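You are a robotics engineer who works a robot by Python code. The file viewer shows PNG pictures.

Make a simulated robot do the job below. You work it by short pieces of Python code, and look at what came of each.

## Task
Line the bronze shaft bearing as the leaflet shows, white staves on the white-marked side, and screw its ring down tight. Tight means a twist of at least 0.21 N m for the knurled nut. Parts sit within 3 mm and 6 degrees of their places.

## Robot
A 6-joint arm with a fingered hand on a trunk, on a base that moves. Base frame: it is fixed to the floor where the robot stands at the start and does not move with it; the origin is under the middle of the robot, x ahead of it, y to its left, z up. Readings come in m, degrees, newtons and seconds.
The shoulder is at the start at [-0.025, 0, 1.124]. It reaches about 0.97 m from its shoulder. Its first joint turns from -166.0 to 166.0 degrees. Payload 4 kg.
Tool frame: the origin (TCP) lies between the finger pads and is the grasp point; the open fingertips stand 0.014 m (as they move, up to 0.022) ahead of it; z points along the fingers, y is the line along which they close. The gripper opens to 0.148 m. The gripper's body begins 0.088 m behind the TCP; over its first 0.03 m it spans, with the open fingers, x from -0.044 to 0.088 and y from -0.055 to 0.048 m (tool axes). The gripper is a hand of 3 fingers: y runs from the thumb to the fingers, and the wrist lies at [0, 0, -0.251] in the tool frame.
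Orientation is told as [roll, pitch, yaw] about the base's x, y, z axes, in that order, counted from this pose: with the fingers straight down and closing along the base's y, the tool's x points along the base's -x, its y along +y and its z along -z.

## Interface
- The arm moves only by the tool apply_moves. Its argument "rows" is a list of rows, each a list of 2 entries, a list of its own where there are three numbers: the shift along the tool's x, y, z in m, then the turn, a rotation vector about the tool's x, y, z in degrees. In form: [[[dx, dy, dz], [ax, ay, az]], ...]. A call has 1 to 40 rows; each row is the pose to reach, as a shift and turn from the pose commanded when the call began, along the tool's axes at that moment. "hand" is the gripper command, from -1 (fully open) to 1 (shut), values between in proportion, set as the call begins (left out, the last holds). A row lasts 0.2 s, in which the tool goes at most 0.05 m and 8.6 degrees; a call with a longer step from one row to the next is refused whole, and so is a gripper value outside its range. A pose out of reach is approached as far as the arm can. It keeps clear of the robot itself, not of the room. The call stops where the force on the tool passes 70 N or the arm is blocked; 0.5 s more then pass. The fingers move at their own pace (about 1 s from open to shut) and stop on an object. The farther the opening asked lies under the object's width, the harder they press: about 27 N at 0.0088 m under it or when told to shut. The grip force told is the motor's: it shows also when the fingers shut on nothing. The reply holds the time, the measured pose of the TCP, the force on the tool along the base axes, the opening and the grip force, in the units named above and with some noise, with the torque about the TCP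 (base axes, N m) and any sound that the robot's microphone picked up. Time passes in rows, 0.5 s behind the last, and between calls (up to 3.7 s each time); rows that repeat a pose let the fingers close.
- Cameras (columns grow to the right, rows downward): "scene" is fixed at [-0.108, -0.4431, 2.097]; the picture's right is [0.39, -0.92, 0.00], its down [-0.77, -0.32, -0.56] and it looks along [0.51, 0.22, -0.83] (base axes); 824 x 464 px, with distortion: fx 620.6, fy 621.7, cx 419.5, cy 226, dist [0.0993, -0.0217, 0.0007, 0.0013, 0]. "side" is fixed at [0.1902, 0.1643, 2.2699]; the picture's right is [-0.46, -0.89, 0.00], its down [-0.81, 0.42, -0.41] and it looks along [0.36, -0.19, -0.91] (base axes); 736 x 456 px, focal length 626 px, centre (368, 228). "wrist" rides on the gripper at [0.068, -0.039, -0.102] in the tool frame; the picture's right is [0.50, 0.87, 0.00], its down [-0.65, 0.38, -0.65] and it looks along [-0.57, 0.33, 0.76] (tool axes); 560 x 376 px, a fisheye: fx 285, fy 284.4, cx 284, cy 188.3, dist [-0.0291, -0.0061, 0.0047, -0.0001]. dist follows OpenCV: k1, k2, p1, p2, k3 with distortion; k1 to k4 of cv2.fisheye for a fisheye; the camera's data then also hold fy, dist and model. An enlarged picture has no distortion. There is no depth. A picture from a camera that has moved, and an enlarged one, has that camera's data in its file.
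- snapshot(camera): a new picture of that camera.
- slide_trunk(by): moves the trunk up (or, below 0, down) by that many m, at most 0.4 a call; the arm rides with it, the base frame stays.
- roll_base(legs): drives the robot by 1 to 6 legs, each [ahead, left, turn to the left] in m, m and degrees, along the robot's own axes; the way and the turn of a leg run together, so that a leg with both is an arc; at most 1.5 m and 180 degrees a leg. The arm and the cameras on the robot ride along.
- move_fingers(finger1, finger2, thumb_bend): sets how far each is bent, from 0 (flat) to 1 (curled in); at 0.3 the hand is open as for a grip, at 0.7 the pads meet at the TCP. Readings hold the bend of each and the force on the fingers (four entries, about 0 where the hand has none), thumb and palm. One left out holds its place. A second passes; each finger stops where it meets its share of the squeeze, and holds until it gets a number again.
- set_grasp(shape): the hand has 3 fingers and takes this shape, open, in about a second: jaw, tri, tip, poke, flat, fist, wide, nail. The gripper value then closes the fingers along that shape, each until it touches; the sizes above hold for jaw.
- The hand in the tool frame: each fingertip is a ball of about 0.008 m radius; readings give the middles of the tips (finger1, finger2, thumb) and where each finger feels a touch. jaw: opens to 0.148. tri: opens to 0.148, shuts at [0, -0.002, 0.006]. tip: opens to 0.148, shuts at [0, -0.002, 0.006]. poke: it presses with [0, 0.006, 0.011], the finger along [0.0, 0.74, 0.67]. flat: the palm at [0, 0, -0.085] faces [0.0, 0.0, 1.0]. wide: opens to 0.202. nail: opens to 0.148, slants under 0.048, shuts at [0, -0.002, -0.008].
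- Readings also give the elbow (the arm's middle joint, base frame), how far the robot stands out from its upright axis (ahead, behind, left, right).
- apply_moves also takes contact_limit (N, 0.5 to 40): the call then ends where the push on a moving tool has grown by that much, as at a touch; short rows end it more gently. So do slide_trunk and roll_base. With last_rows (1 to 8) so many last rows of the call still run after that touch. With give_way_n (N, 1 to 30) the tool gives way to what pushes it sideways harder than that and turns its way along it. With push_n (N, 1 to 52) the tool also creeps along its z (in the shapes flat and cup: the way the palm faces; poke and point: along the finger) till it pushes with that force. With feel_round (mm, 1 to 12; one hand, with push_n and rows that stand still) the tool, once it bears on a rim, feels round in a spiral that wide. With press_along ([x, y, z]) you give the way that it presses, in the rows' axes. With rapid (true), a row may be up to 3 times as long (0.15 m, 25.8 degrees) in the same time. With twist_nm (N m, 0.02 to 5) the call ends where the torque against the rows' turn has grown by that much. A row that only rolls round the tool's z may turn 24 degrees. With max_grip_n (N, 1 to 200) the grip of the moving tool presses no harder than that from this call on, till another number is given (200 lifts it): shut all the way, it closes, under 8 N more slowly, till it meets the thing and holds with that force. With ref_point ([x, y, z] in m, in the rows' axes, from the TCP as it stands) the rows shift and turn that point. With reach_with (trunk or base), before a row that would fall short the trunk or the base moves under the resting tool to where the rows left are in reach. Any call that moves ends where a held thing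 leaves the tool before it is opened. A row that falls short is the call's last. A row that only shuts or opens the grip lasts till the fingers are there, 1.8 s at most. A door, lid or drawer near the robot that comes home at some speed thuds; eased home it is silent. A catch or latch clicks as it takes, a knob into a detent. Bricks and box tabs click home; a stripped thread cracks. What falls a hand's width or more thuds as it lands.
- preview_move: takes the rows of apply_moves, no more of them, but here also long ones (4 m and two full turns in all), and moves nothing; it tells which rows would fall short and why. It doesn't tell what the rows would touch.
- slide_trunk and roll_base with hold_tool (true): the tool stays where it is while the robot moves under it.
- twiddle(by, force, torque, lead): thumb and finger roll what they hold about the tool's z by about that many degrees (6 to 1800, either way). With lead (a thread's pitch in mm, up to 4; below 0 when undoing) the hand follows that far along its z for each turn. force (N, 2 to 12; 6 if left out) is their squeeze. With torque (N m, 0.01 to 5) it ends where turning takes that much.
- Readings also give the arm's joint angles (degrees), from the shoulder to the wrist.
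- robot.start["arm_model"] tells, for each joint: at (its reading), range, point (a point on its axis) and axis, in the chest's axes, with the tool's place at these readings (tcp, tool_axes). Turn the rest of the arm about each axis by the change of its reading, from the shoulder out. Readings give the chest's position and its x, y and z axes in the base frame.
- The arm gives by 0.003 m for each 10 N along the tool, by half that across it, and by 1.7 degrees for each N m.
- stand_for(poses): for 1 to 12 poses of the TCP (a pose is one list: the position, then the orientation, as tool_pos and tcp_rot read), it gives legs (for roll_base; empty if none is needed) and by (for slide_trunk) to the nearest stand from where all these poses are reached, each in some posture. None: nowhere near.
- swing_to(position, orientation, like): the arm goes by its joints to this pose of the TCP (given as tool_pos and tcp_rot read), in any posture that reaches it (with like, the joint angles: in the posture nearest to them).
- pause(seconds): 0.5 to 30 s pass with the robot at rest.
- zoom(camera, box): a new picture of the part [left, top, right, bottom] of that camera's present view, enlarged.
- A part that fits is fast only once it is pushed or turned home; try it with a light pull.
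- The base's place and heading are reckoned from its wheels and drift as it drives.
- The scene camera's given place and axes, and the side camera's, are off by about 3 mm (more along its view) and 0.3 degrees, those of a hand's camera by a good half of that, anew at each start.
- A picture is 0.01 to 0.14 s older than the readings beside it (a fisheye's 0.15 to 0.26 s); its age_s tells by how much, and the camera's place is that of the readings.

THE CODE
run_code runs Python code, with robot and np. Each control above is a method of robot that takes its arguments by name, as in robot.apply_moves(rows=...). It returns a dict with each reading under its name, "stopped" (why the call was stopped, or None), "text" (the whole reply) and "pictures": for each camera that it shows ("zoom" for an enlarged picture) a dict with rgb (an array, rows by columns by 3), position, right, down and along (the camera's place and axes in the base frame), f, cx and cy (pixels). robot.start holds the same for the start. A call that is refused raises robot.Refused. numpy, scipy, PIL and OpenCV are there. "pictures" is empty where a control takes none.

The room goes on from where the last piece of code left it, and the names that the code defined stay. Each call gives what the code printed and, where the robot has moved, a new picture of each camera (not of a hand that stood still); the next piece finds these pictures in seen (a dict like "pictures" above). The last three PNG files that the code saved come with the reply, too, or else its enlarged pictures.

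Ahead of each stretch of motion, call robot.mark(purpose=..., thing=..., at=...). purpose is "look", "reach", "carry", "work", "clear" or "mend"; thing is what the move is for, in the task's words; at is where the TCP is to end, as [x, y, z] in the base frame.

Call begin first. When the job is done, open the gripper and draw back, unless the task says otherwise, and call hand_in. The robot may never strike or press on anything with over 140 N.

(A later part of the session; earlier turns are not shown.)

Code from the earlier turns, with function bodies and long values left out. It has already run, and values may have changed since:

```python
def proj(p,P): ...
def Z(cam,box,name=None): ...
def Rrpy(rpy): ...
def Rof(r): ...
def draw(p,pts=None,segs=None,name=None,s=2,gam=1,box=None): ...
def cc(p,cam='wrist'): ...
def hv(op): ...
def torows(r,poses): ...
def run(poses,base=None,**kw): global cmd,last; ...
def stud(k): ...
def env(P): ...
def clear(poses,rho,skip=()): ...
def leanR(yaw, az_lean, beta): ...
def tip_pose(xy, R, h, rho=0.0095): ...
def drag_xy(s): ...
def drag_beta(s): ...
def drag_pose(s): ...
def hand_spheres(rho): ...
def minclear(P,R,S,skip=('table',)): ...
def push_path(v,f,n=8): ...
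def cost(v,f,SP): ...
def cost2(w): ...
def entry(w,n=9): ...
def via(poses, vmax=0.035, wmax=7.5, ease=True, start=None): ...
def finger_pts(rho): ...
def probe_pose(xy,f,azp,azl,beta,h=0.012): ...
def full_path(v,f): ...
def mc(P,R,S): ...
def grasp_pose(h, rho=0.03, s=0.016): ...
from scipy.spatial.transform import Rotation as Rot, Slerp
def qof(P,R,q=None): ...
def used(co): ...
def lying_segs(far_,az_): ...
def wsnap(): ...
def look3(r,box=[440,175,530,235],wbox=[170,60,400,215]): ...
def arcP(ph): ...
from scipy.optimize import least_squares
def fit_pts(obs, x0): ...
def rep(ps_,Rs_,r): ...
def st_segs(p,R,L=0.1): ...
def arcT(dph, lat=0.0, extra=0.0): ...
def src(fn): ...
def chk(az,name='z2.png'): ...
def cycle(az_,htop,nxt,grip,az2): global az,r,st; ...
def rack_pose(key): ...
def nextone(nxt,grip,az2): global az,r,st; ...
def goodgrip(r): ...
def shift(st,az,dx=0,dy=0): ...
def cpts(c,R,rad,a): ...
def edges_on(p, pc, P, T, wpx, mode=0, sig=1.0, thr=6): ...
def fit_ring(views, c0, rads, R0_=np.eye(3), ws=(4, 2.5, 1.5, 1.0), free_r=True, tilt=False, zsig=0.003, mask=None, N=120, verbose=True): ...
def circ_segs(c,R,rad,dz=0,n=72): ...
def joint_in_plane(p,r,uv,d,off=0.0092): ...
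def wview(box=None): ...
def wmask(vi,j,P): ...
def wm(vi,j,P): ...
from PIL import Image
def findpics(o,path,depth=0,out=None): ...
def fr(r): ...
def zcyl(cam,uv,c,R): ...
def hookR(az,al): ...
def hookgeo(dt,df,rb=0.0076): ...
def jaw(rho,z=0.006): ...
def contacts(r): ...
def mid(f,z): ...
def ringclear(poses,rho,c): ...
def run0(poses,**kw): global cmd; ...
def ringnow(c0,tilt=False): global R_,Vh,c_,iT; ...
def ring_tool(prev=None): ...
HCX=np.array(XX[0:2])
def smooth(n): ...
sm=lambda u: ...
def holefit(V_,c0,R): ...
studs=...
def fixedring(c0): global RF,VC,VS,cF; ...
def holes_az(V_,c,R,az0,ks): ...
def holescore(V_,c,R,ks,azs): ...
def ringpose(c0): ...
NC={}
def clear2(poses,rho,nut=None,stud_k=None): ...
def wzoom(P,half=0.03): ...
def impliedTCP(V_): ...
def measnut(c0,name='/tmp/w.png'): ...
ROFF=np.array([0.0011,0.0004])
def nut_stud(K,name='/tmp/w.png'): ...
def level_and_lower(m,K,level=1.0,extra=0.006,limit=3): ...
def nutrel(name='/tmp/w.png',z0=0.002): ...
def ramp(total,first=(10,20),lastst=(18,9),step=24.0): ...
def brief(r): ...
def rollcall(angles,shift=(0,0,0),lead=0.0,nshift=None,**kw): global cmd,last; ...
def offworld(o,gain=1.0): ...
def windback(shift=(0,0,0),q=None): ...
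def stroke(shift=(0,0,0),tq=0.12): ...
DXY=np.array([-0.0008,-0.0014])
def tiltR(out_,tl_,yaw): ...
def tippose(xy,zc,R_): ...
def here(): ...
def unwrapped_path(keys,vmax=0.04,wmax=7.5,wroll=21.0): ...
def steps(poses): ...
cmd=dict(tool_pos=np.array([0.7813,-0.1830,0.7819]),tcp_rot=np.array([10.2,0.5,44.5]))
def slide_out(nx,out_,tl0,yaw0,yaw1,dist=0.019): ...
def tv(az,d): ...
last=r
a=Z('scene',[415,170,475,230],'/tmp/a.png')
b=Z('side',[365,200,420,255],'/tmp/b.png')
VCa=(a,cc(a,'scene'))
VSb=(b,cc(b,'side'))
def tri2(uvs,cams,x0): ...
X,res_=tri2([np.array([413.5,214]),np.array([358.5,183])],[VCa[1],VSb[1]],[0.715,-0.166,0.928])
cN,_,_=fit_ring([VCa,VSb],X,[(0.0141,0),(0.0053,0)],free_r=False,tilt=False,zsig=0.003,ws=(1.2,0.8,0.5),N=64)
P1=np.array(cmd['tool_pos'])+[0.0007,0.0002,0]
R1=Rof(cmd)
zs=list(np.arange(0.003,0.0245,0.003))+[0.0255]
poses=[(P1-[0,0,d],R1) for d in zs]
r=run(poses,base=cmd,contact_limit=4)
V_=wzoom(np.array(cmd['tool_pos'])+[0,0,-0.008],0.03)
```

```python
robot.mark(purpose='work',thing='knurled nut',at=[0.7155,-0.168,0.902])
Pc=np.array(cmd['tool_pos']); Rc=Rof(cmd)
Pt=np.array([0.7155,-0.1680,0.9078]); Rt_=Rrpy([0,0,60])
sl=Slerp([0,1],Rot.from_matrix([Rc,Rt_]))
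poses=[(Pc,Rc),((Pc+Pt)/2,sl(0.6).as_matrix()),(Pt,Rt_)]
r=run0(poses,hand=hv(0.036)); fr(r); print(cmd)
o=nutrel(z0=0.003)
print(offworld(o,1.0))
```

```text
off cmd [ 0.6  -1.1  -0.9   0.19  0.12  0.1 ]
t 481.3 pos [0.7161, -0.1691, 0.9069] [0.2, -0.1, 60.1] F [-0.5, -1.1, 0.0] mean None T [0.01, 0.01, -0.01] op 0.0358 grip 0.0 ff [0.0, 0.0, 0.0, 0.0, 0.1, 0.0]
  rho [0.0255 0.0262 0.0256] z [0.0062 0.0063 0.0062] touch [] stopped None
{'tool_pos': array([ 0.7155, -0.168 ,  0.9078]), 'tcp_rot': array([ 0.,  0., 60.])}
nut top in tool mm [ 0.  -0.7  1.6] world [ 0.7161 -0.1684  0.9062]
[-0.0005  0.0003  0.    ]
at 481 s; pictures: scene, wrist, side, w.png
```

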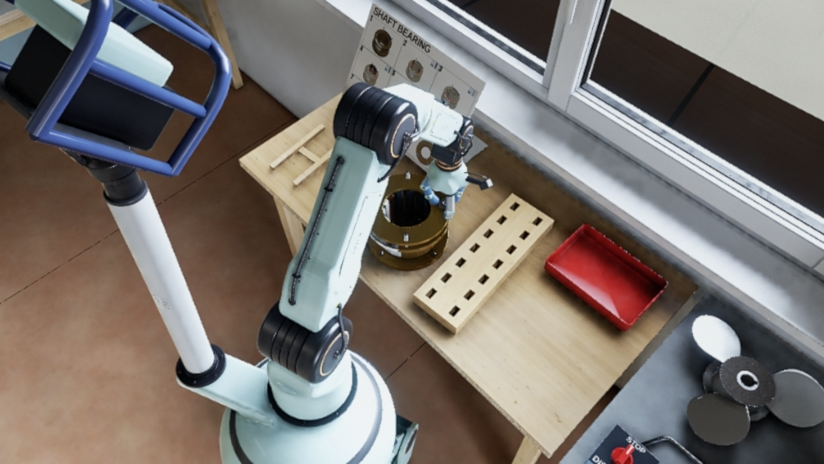

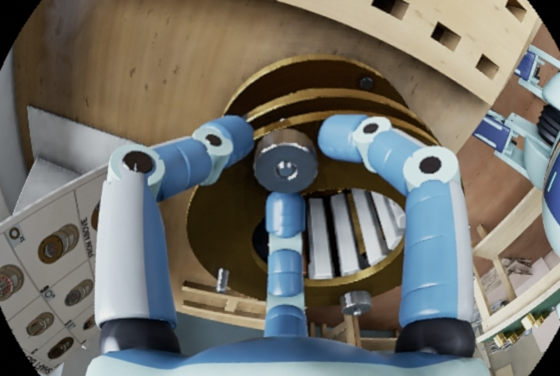

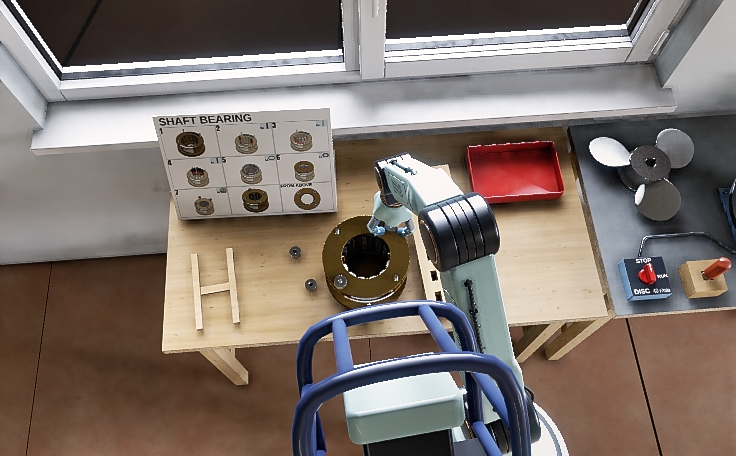

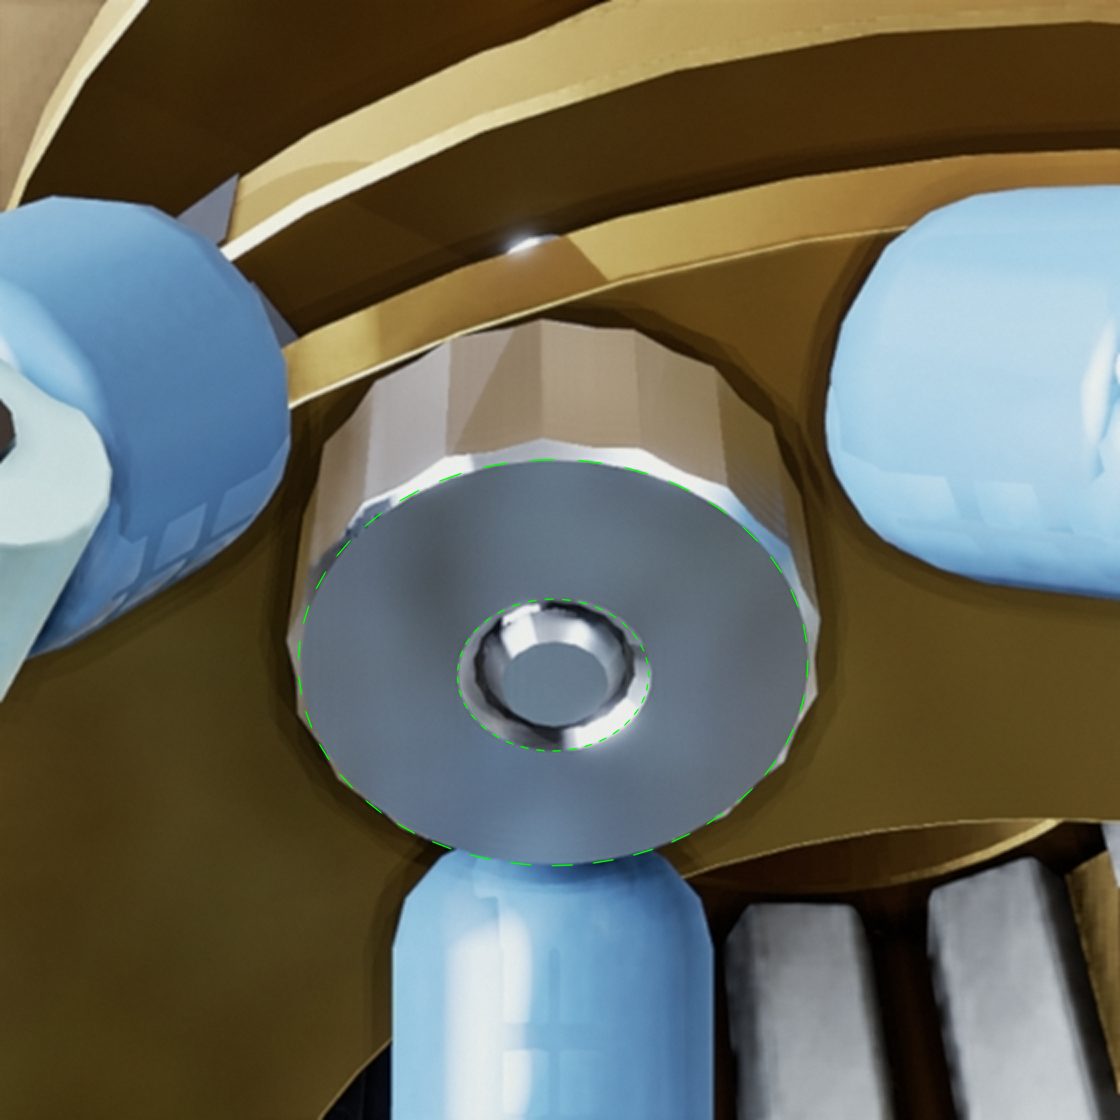

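```python
for k in (3,0,2):
    print(k,clear2([(np.r_[studs[k]+DXY,0.902],Rrpy([0,0,y])) for y in range(0,360,10)],0.026,stud_k=k))
r,a_=stroke(offworld(o,0.8)); brief(r); tot=a_
o=nutrel(z0=0.003)
```

```text
3 {'staves': (7.9, 7, 'tip'), 'ring': (1.3, 0, 'tip')}
0 {'staves': (7.9, 3, 'tip'), 'ring': (1.3, 0, 'tip')}
2 {'staves': (7.9, 0, 'tip'), 'ring': (1.3, 0, 'tip')}
t 485.3 pos [0.7164, -0.1668, 0.9058] q7 165.2 F [1.9, -1.2, -0.7] Tz 0.02 op 0.0248 ff [8.4, 9.8, 8.3]  
nut top in tool mm [-0.6 -0.4  1.1] world [ 0.7154 -0.167   0.9056]
at 485 s; pictures: scene, wrist, side, w.png
```

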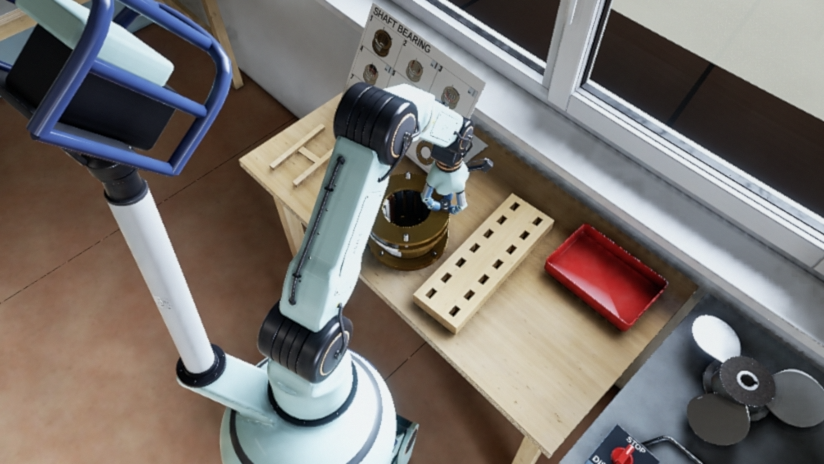

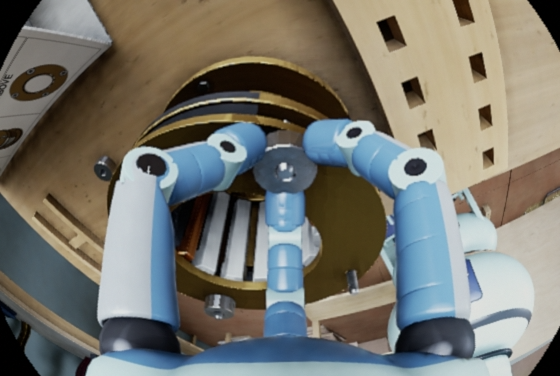

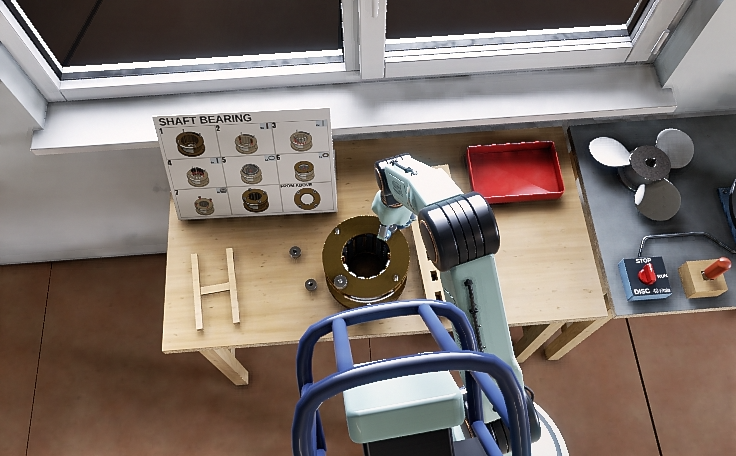

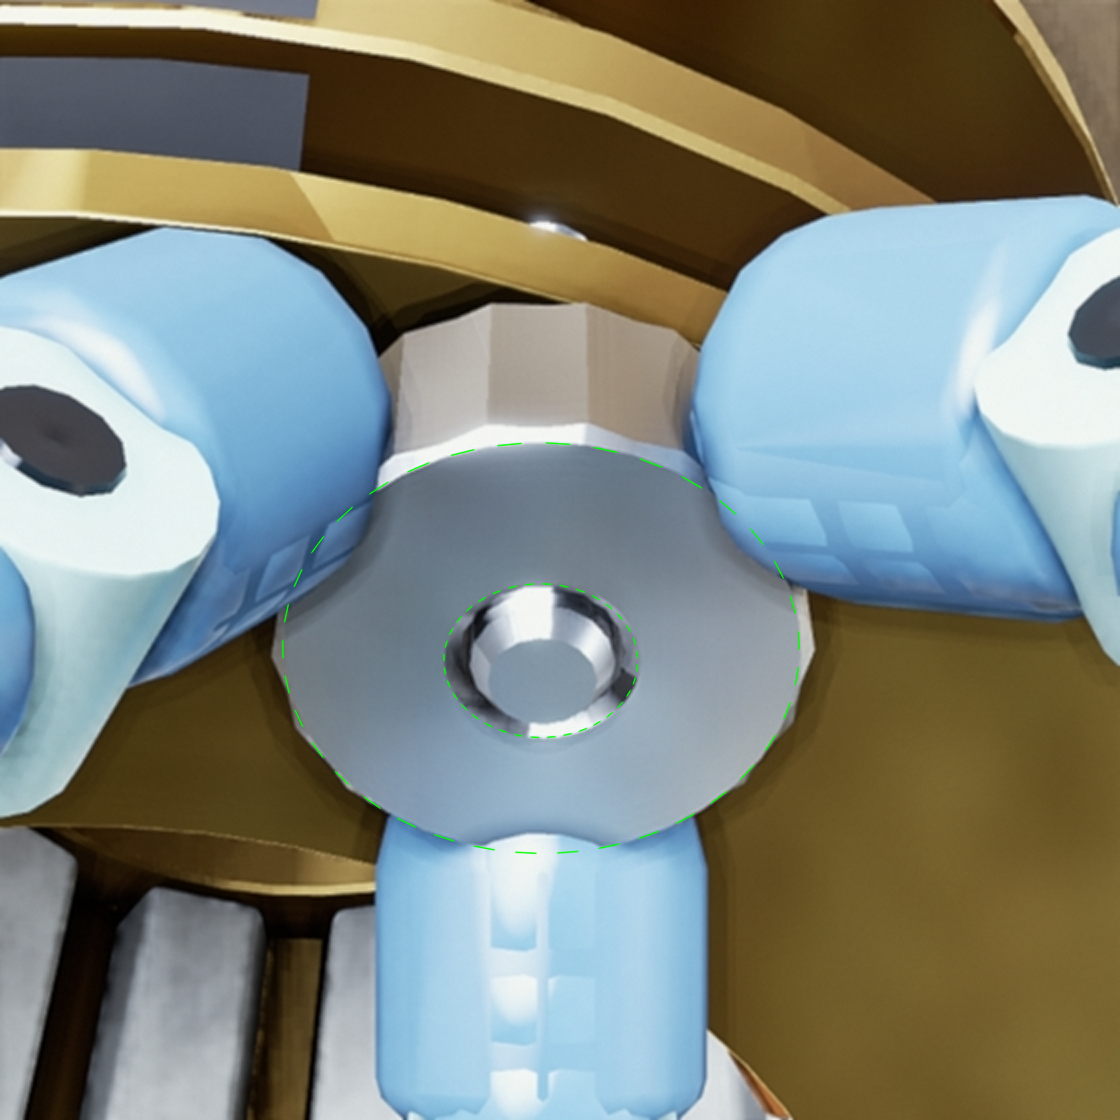

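```python
for i in range(4):
    r,_=windback(shift=(0,0,0.0002)); brief(r)
    o=nutrel(z0=0.003); sh=offworld(o,0.8)
    if np.linalg.norm(sh)>0.0025: print('large offset',sh); break
    r,a_=stroke(sh); brief(r); tot+=a_; print('total',tot)
    if r['stopped']: break
o=nutrel(z0=0.003)
```

```text
t 489.7 pos [0.7161, -0.1677, 0.9064] q7 -162.8 F [-0.6, 0.5, 0.3] Tz 0.0 op 0.0373 ff [0.0, 0.1, 0.1]  
nut top in tool mm [ 0.1 -0.5  1.9] world [ 0.7155 -0.168   0.905 ]
t 493.9 pos [0.7152, -0.1668, 0.9044] q7 164.8 F [1.6, 1.3, 1.0] Tz 0.04 op 0.0251 ff [7.9, 12.1, 9.2]  
total 651.7
t 498.5 pos [0.7136, -0.1662, 0.9052] q7 -162.9 F [0.1, 0.0, 0.4] Tz -0.03 op 0.0385 ff [0.0, 0.0, 0.0]  
nut top in tool mm [ 0.2 -2.3  2.1] world [ 0.7165 -0.1686  0.9038]
t 502.8 pos [0.7152, -0.1679, 0.9045] q7 165.3 F [0.6, -3.0, -0.7] Tz 0.03 op 0.0269 ff [9.2, 9.1, 6.5]  
total 979.5999999999999
t 507.3 pos [0.7155, -0.1665, 0.9044] q7 -163.6 F [0.0, -0.3, 0.7] Tz -0.01 op 0.0369 ff [0.0, 0.0, 0.1]  
nut top in tool mm [ 0.4 -1.8  1.6] world [ 0.7166 -0.169   0.9033]
t 511.4 pos [0.7168, -0.1679, 0.9039] q7 165.0 F [1.1, -1.6, 0.4] Tz 0.0 op 0.0242 ff [6.4, 9.2, 7.0]  
total 1308.1999999999998
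t 515.8 pos [0.7158, -0.1663, 0.9032] q7 -162.7 F [-0.2, 0.3, 0.6] Tz 0.01 op 0.0376 ff [0.0, 0.0, 0.1]  
nut top in tool mm [-0.1 -0.4  2.1] world [ 0.7159 -0.1683  0.9019]
t 519.1 pos [0.7179, -0.1648, 0.9029] q7 45.3 F [6.5, 1.3, -0.4] Tz 0.11 op 0.024 ff [6.1, 12.4, 10.4] stopped in row 13: the torque grew by the amount asked; the commanded pose is now the measured one 
total 1516.1999999999998
nut top in tool mm [-1.3 -1.2  1.9] world [ 0.7131 -0.1676  0.9014]
at 519 s; pictures: scene, wrist, side, w.png
```

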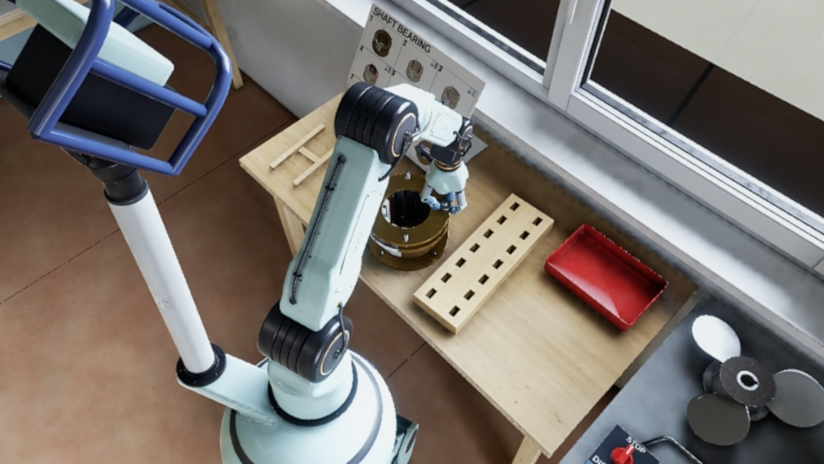

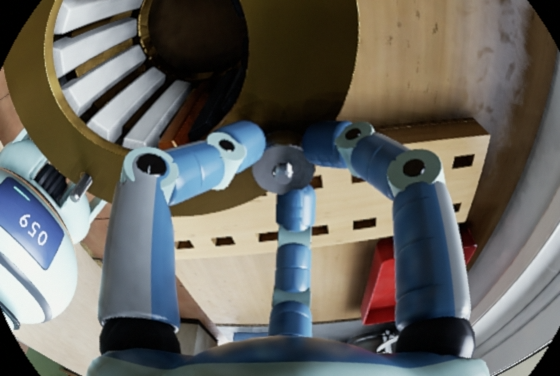

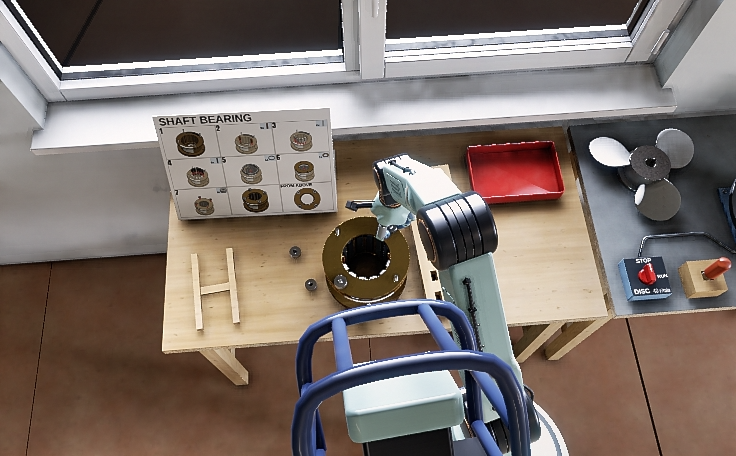

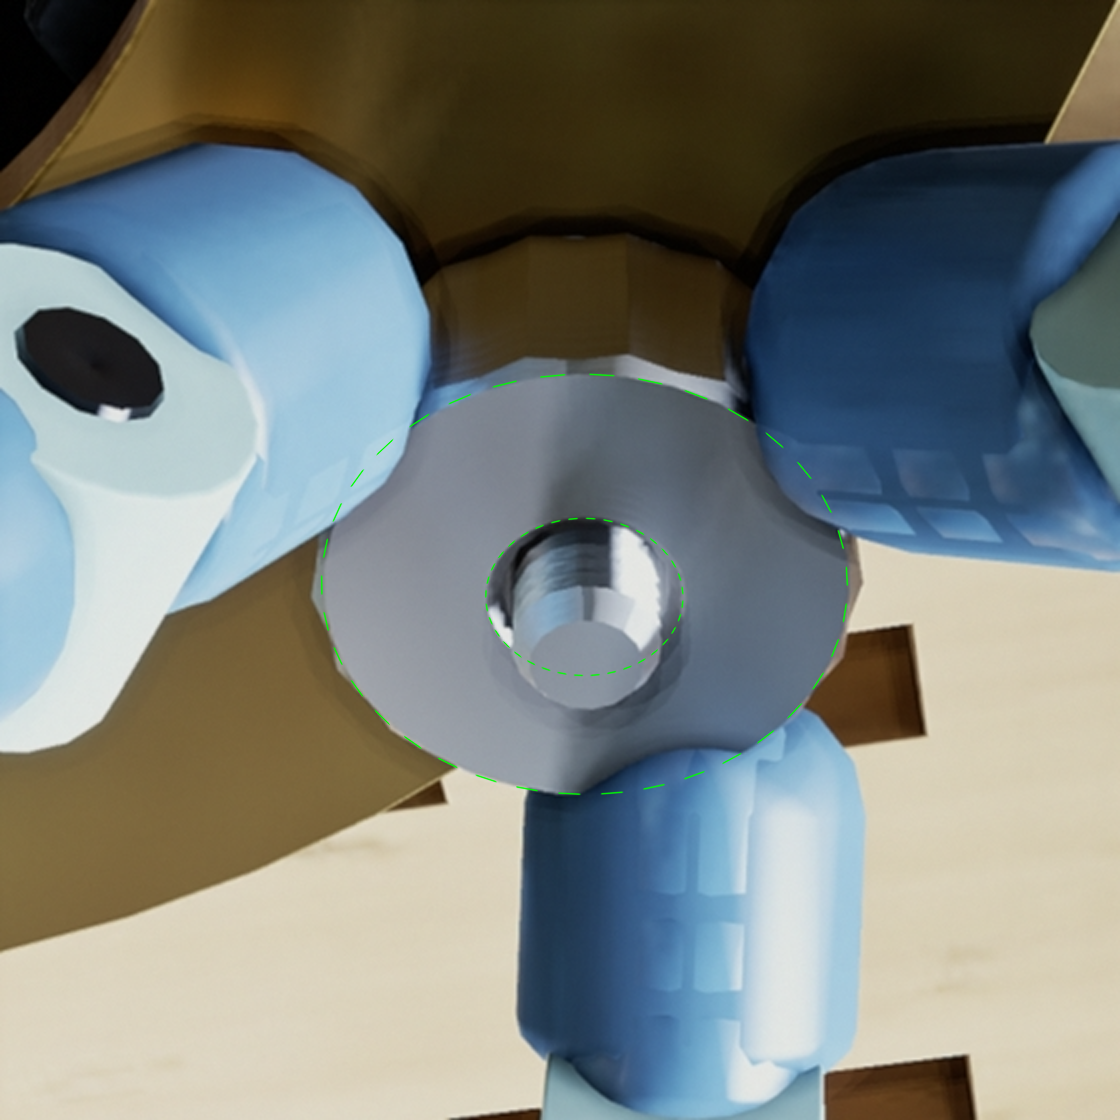

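```python
cmd=dict(tool_pos=np.array(last['tool_pos']),tcp_rot=np.array([0,0,last['tcp_rot'][2]]))
r,_=windback(shift=(-0.0015,-0.001,0.0),q=-160); brief(r)
o=nutrel(z0=0.003); sh=offworld(o,0.9); print(sh)
if np.linalg.norm(sh)<0.003:
    r,_=rollcall([0,0],shift=sh,nshift=1,hand=1.0,max_grip_n=22); fr(r)
    r,a_=rollcall(list(np.arange(4,121,4.0)),twist_nm=0.28); brief(r); print('turned',a_)
    r=robot.pause(seconds=0.5); last=r; fr(r)
    o=nutrel(z0=0.003)
```

```text
t 523.4 pos [0.7136, -0.1678, 0.9021] q7 -160.6 F [-0.1, 0.4, 0.4] Tz 0.03 op 0.0366 ff [0.1, 0.0, 0.0]  
nut top in tool mm [-0.  -2.6  1.4] world [ 0.7187 -0.167   0.9014]
[ 0.0011 -0.0004  0.    ]
t 524.3 pos [0.7145, -0.166, 0.9016] [0.2, -0.2, 61.6] F [-0.6, 0.1, 0.1] mean None T [-0.02, 0.0, 0.0] op 0.0276 grip 0.2 ff [0.3, 0.4, 0.0, 0.0, 0.5, 0.0]
  rho [0.021  0.0215 0.0236] z [0.0056 0.0061 0.005 ] touch [None, (0.0145, 0.0059), (0.0161, 0.0067)] stopped None
t 526.4 pos [0.7147, -0.1659, 0.9005] q7 -138.6 F [-1.3, -0.4, -0.4] Tz 0.3 op 0.0249 ff [21.9, 22.3, 18.8] stopped in row 7: the torque grew by the amount asked; the commanded pose is now the measured one 
turned 21.900000000000006
t 526.9 pos [0.7145, -0.1659, 0.9005] [0.1, -0.1, 40.0] F [-1.0, -1.0, 0.3] mean [-0.52, -0.79, 0.46] T [0.01, -0.03, 0.41] op 0.0249 grip 22.0 ff [23.1, 24.2, 0.1, 0.0, 19.0, 0.1]
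  rho [0.018  0.0191 0.018 ] z [0.0051 0.0052 0.0042] touch [(0.0138, 0.0049), (0.0152, 0.0042), (0.0142, 0.0057)] stopped None
nut top in tool mm [ 0.5 -0.6  0.7] world [ 0.7174 -0.167   0.9022]
at 527 s; pictures: scene, wrist, side, w.png
```

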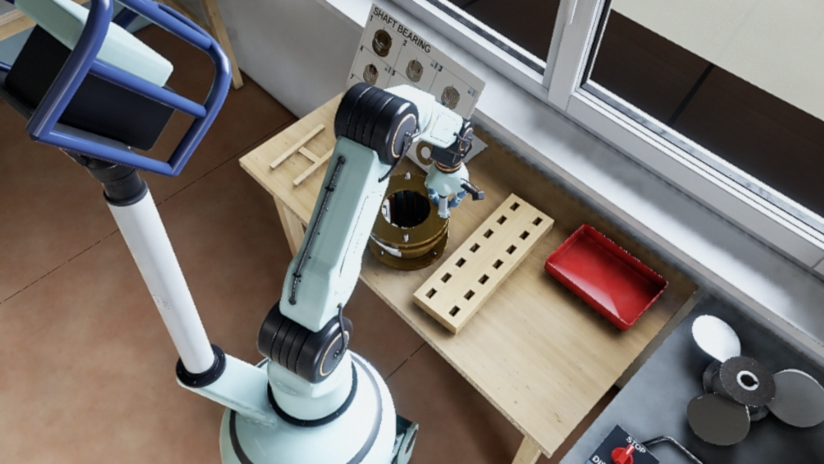

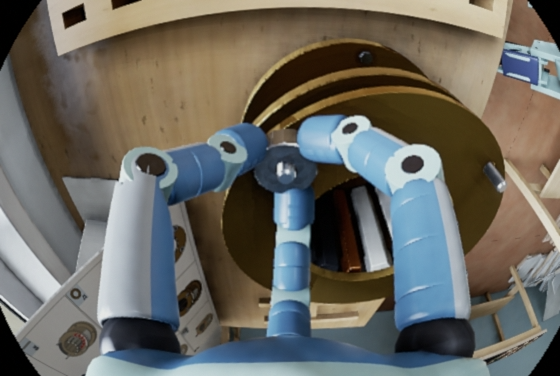

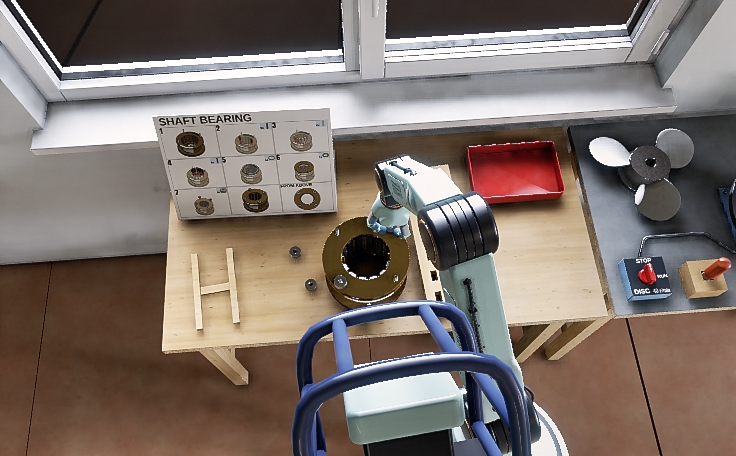

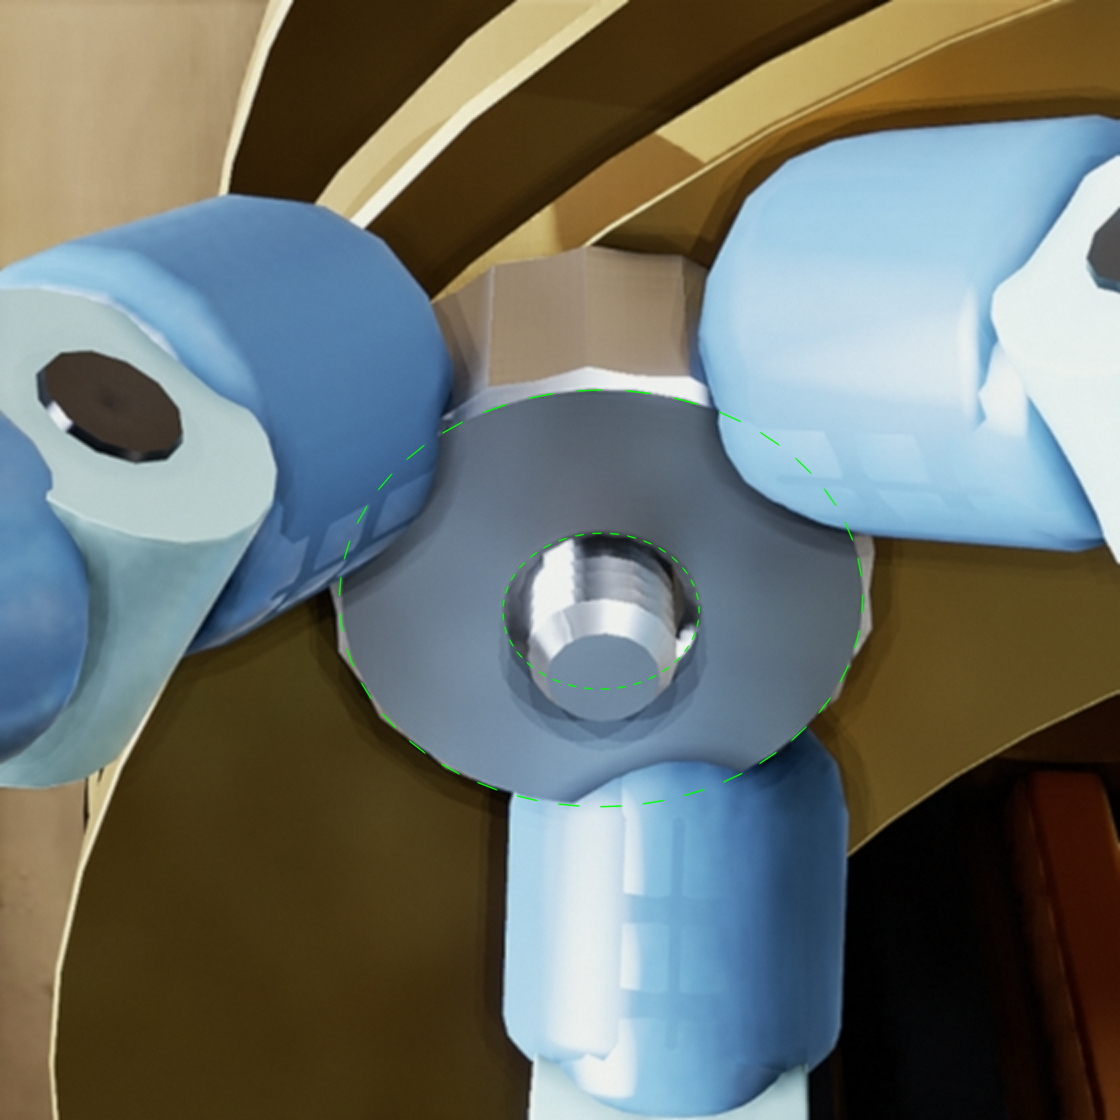

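```python
done_studs=[1,3]
cmd=dict(tool_pos=np.array(last['tool_pos']),tcp_rot=np.array([0,0,last['tcp_rot'][2]]))
N0=NC[0][:2]+DXY
for y in (60,70,75,80,90):
    print(y,clear2([(np.r_[N0,z],Rrpy([0,0,y])) for z in np.arange(0.777,0.94,0.01)],0.029,nut=0))
h=here()
keys=[(h,(0,0),40),(h+[0,0,0.012],(0,0),40),(h+[0.006,0.012,0.03],(0,0),42),
      (np.r_[0.775,-0.04,0.938],(0,0),60),(np.r_[N0-[0.003,0.008],0.905],(0,0),73),(np.r_[N0,0.85],(0,0),75),(np.r_[N0,0.80],(0,0),75)]
poses=unwrapped_path(keys,vmax=0.042,wmax=8.2,wroll=8.2)
print(steps(poses)); print([p[0].round(3).tolist() for p in poses])
print(clear2(poses,0.029,nut=0,stud_k=None)); print(clear2(poses[2:],0.029,nut=0,stud_k=None))
print(robot.preview_move(rows=torows(cmd,poses))['text'][:400])
```

```text
60 {'table': (2.3, 0, 'tip'), 'ring': (20.2, 0, 'cam')}
70 {'flange': (23.8, 3, 'link'), 'table': (2.3, 0, 'tip'), 'ring': (22.9, 6, 'link')}
75 {'flange': (23.5, 4, 'link'), 'table': (2.3, 0, 'tip'), 'ring': (22.6, 6, 'link')}
80 {'flange': (23.7, 4, 'link'), 'table': (2.3, 0, 'tip'), 'ring': (22.8, 6, 'link')}
90 {'table': (2.3, 0, 'tip'), 'ring': (24.6, 6, 'link')}
[(17, 0.0, -0.2), (30, 0.0, -3.7), (40, 0.0, -5.6), (40, 0.0, -5.6), (40, 0.0, -5.6), (39, 0.0, -5.2), (39, 0.0, -5.0), (38, 0.0, -3.3), (38, 0.0, -0.8), (25, 0.0, 0.0), (14, 0.0, 0.0), (8, 0.0, 0.0)]
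[[0.715, -0.165, 0.917], [0.726, -0.142, 0.934], [0.743, -0.107, 0.94], [0.761, -0.072, 0.943], [0.777, -0.036, 0.944], [0.792, 0.0, 0.938], [0.806, 0.034, 0.923], [0.813, 0.052, 0.891], [0.814, 0.055, 0.853], [0.814, 0.055, 0.828], [0.814, 0.055, 0.814], [0.814, 0.055, 0.806]]
{'flange': (23.5, 11, 'link'), 'staves': (23.4, 0, 'tip'), 'ring': (16.5, 0, 'tip'), 'stud0': (23.0, 3, 'tip'), 'stud3': (5.8, 0, 'tip')}
{'flange': (23.5, 9, 'link'), 'ring': (23.4, 7, 'link'), 'stud0': (23.0, 1, 'tip')}
every row is in reach
fingertips at the last pose, as now bent (base frame): [[0.807, 0.039, 0.803], [0.808, 0.071, 0.803], [0.834, 0.049, 0.803]]
at 527 s; pictures: scene, wrist, side
```

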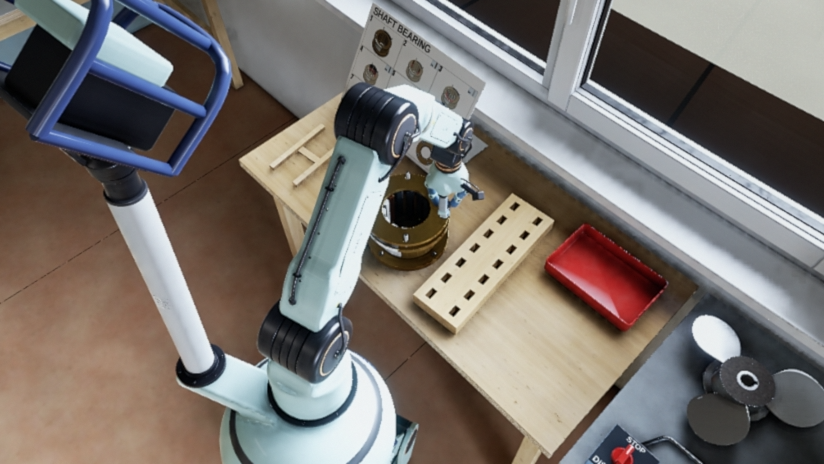

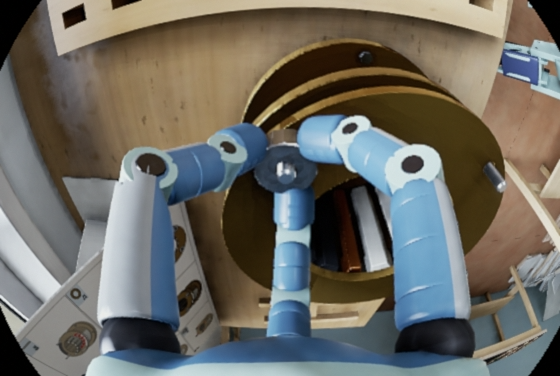

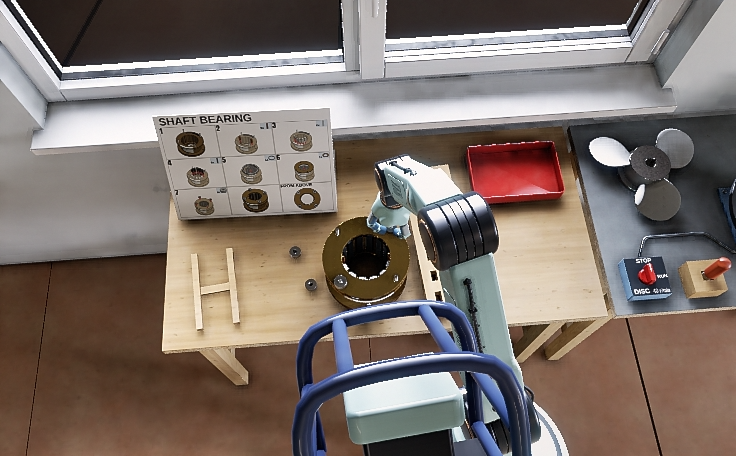

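```python
keys=[(h,(0,0),40),(h+[0,0,0.02],(0,0),40),(h+[0.006,0.012,0.036],(0,0),42),
      (np.r_[0.775,-0.04,0.938],(0,0),60),(np.r_[N0-[0.003,0.008],0.905],(0,0),73),(np.r_[N0,0.85],(0,0),75),(np.r_[N0,0.795],(0,0),75)]
poses=unwrapped_path(keys,vmax=0.042,wmax=8.2,wroll=8.2)
print(steps(poses),clear2(poses,0.029,nut=0))
robot.mark(purpose='clear',thing='knurled nut',at=[0.7145,-0.166,0.93])
r=robot.apply_moves(rows=[[[0,0,0],[0,0,0]]],hand=hv(0.042),max_grip_n=10); last=r; brief(r)
robot.mark(purpose='reach',thing='knurled nut',at=[float(N0[0]),float(N0[1]),0.777])
r=run(poses+[poses[-1]],base=cmd); fr(r)
r=robot.pause(seconds=0.5); last=r
c,iT,V_=measnut(NC[0]+[0,0,0.0005])
# the nut just tightened, by the fixed cameras
a=Z('scene',[410,180,470,240],'/tmp/a.png'); b=Z('side',[360,205,415,260],'/tmp/b.png')
cN,RN,_=fit_ring([(a,cc(a,'scene')),(b,cc(b,'side'))],np.r_[studs[3],0.8986],[(0.0141,0)],free_r=False,tilt=True,zsig=0.003,ws=(1.5,1.0,0.6),N=64)
```

```text
[(17, 0.0, 0.0), (30, 0.0, -3.3), (40, 0.0, -5.8), (40, 0.0, -5.7), (40, 0.0, -5.7), (40, 0.0, -5.4), (40, 0.0, -5.1), (39, 0.0, -3.3), (40, 0.0, -0.7), (26, 0.0, 0.0), (15, 0.0, 0.0), (8, 0.0, 0.0)] {'flange': (23.5, 10, 'link'), 'staves': (24.1, 0, 'tip'), 'ring': (17.1, 0, 'tip'), 'stud0': (23.3, 3, 'tip'), 'stud3': (6.4, 0, 'tip')}
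t 528.1 pos [0.7145, -0.1657, 0.9009] q7 -138.1 F [-0.1, -0.3, 0.6] Tz 0.01 op 0.0417 ff [0.0, 0.0, 0.0]  
off cmd [ 2.26 -0.98  1.9   0.15  0.17 -0.4 ]
t 530.9 pos [0.816, 0.054, 0.8029] [0.2, -0.1, 74.6] F [-0.1, -0.2, 0.1] mean None T [0.01, 0.01, 0.03] op 0.0416 grip 0.0 ff [0.0, 0.0, 0.0, 0.1, 0.0, 0.1]
  rho [0.0284 0.0292 0.0289] z [0.006  0.0059 0.006 ] touch [] stopped None
ring [0.8157 0.0553 0.775 ] tilt [-0. -0.] radii [0.0143 0.0051] [(61, 0.12), (59, 0.11)]
nut [0.8157 0.0553 0.775 ] nut-iT [ -1.3   0.5 -29.5] iT-cmd [ 2.9 -0.   3.2]
ring [ 0.7153 -0.1656  0.8998] tilt [ 0.91 -0.92] radii [0.0141] [(63, 0.06), (26, 0.06)]
at 531 s; pictures: scene, wrist, side, w.png, a.png, b.png
```

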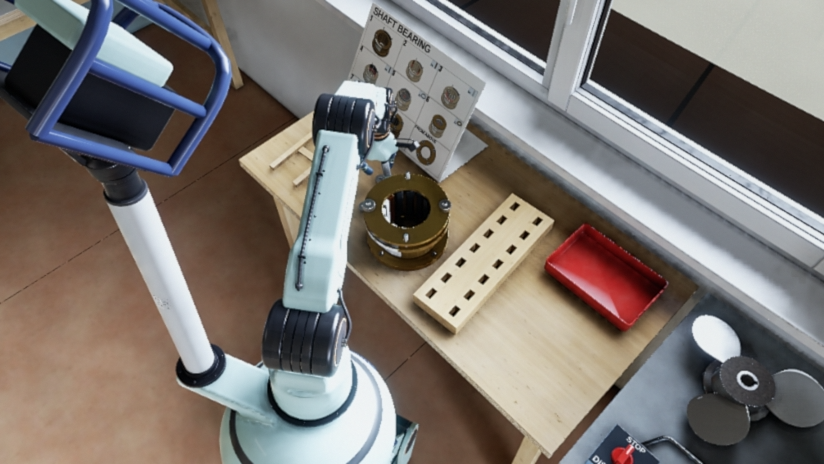

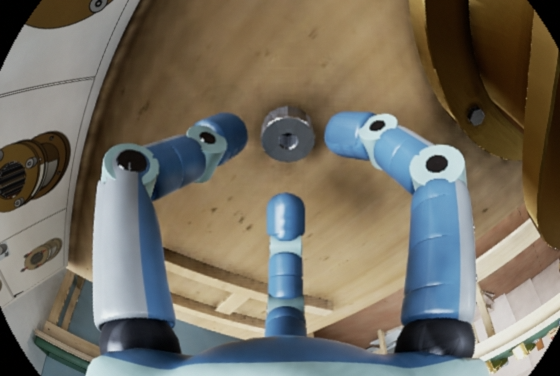

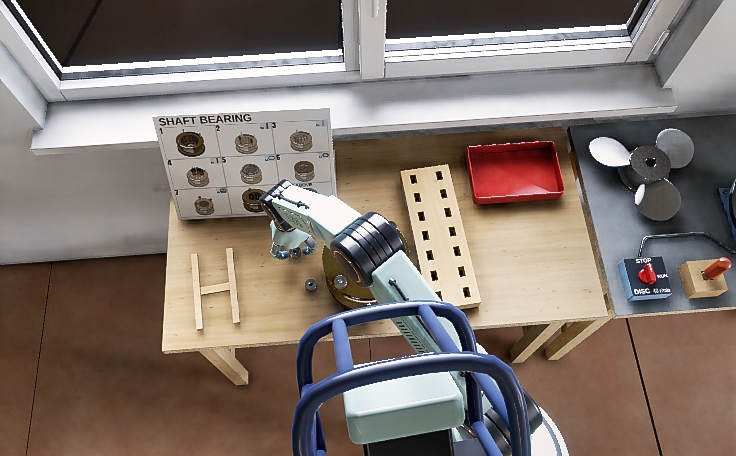

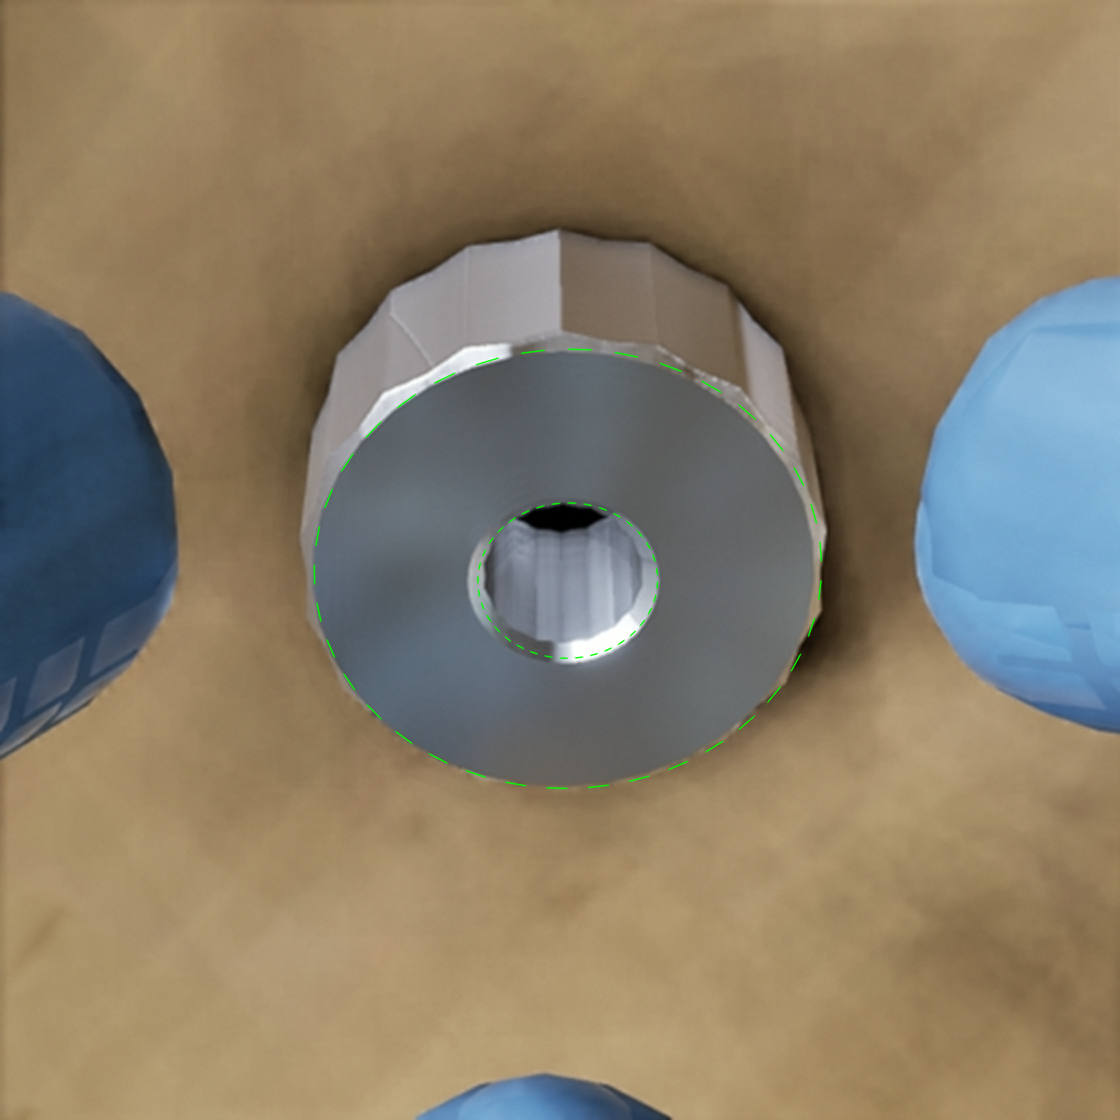

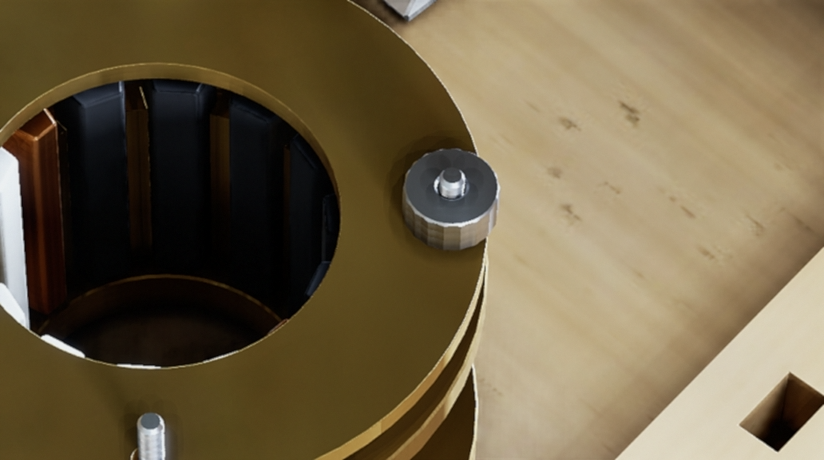

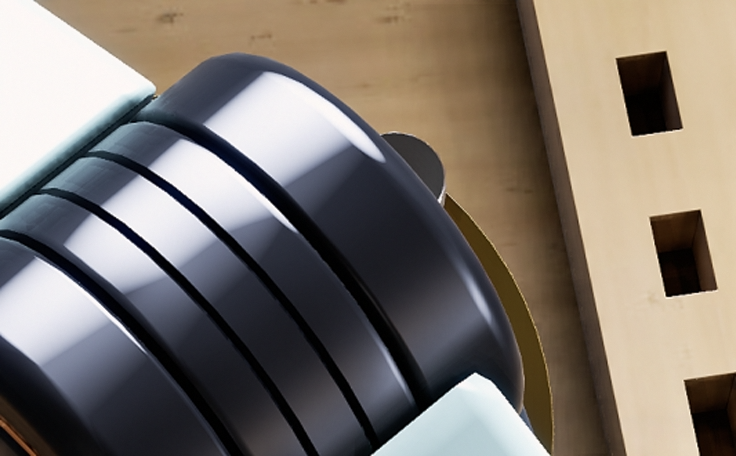

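```python
a=Z('scene',[350,165,465,245],'/tmp/a.png'); Va=(a,cc(a,'scene'))
b=Z('side',[320,262,360,302],'/tmp/b.png'); Vb=(b,cc(b,'side'))
a1=Z('scene',[352,190,384,222],'/tmp/a1.png'); a3=Z('scene',[429,190,461,222],'/tmp/a3.png')
sg={}
for k,p in ((1,a1),(3,a3)):
    pc=cc(p,'scene')
    segs=circ_segs(np.r_[studs[k],0.8986],np.eye(3),0.0143)+circ_segs(np.r_[studs[k],0.8848+0.001],np.eye(3),0.015)+circ_segs(np.r_[studs[k],0.9045],np.eye(3),0.003)+circ_segs(np.r_[HCX+ROFF,0.8848],np.eye(3),0.104,n=400)
    sg[k]=draw(pc,segs=segs)
Image.fromarray(np.vstack([sg[1],sg[3]])).save('/tmp/w.png')
```

```text
at 531 s; pictures: a1.png, a3.png, w.png
```

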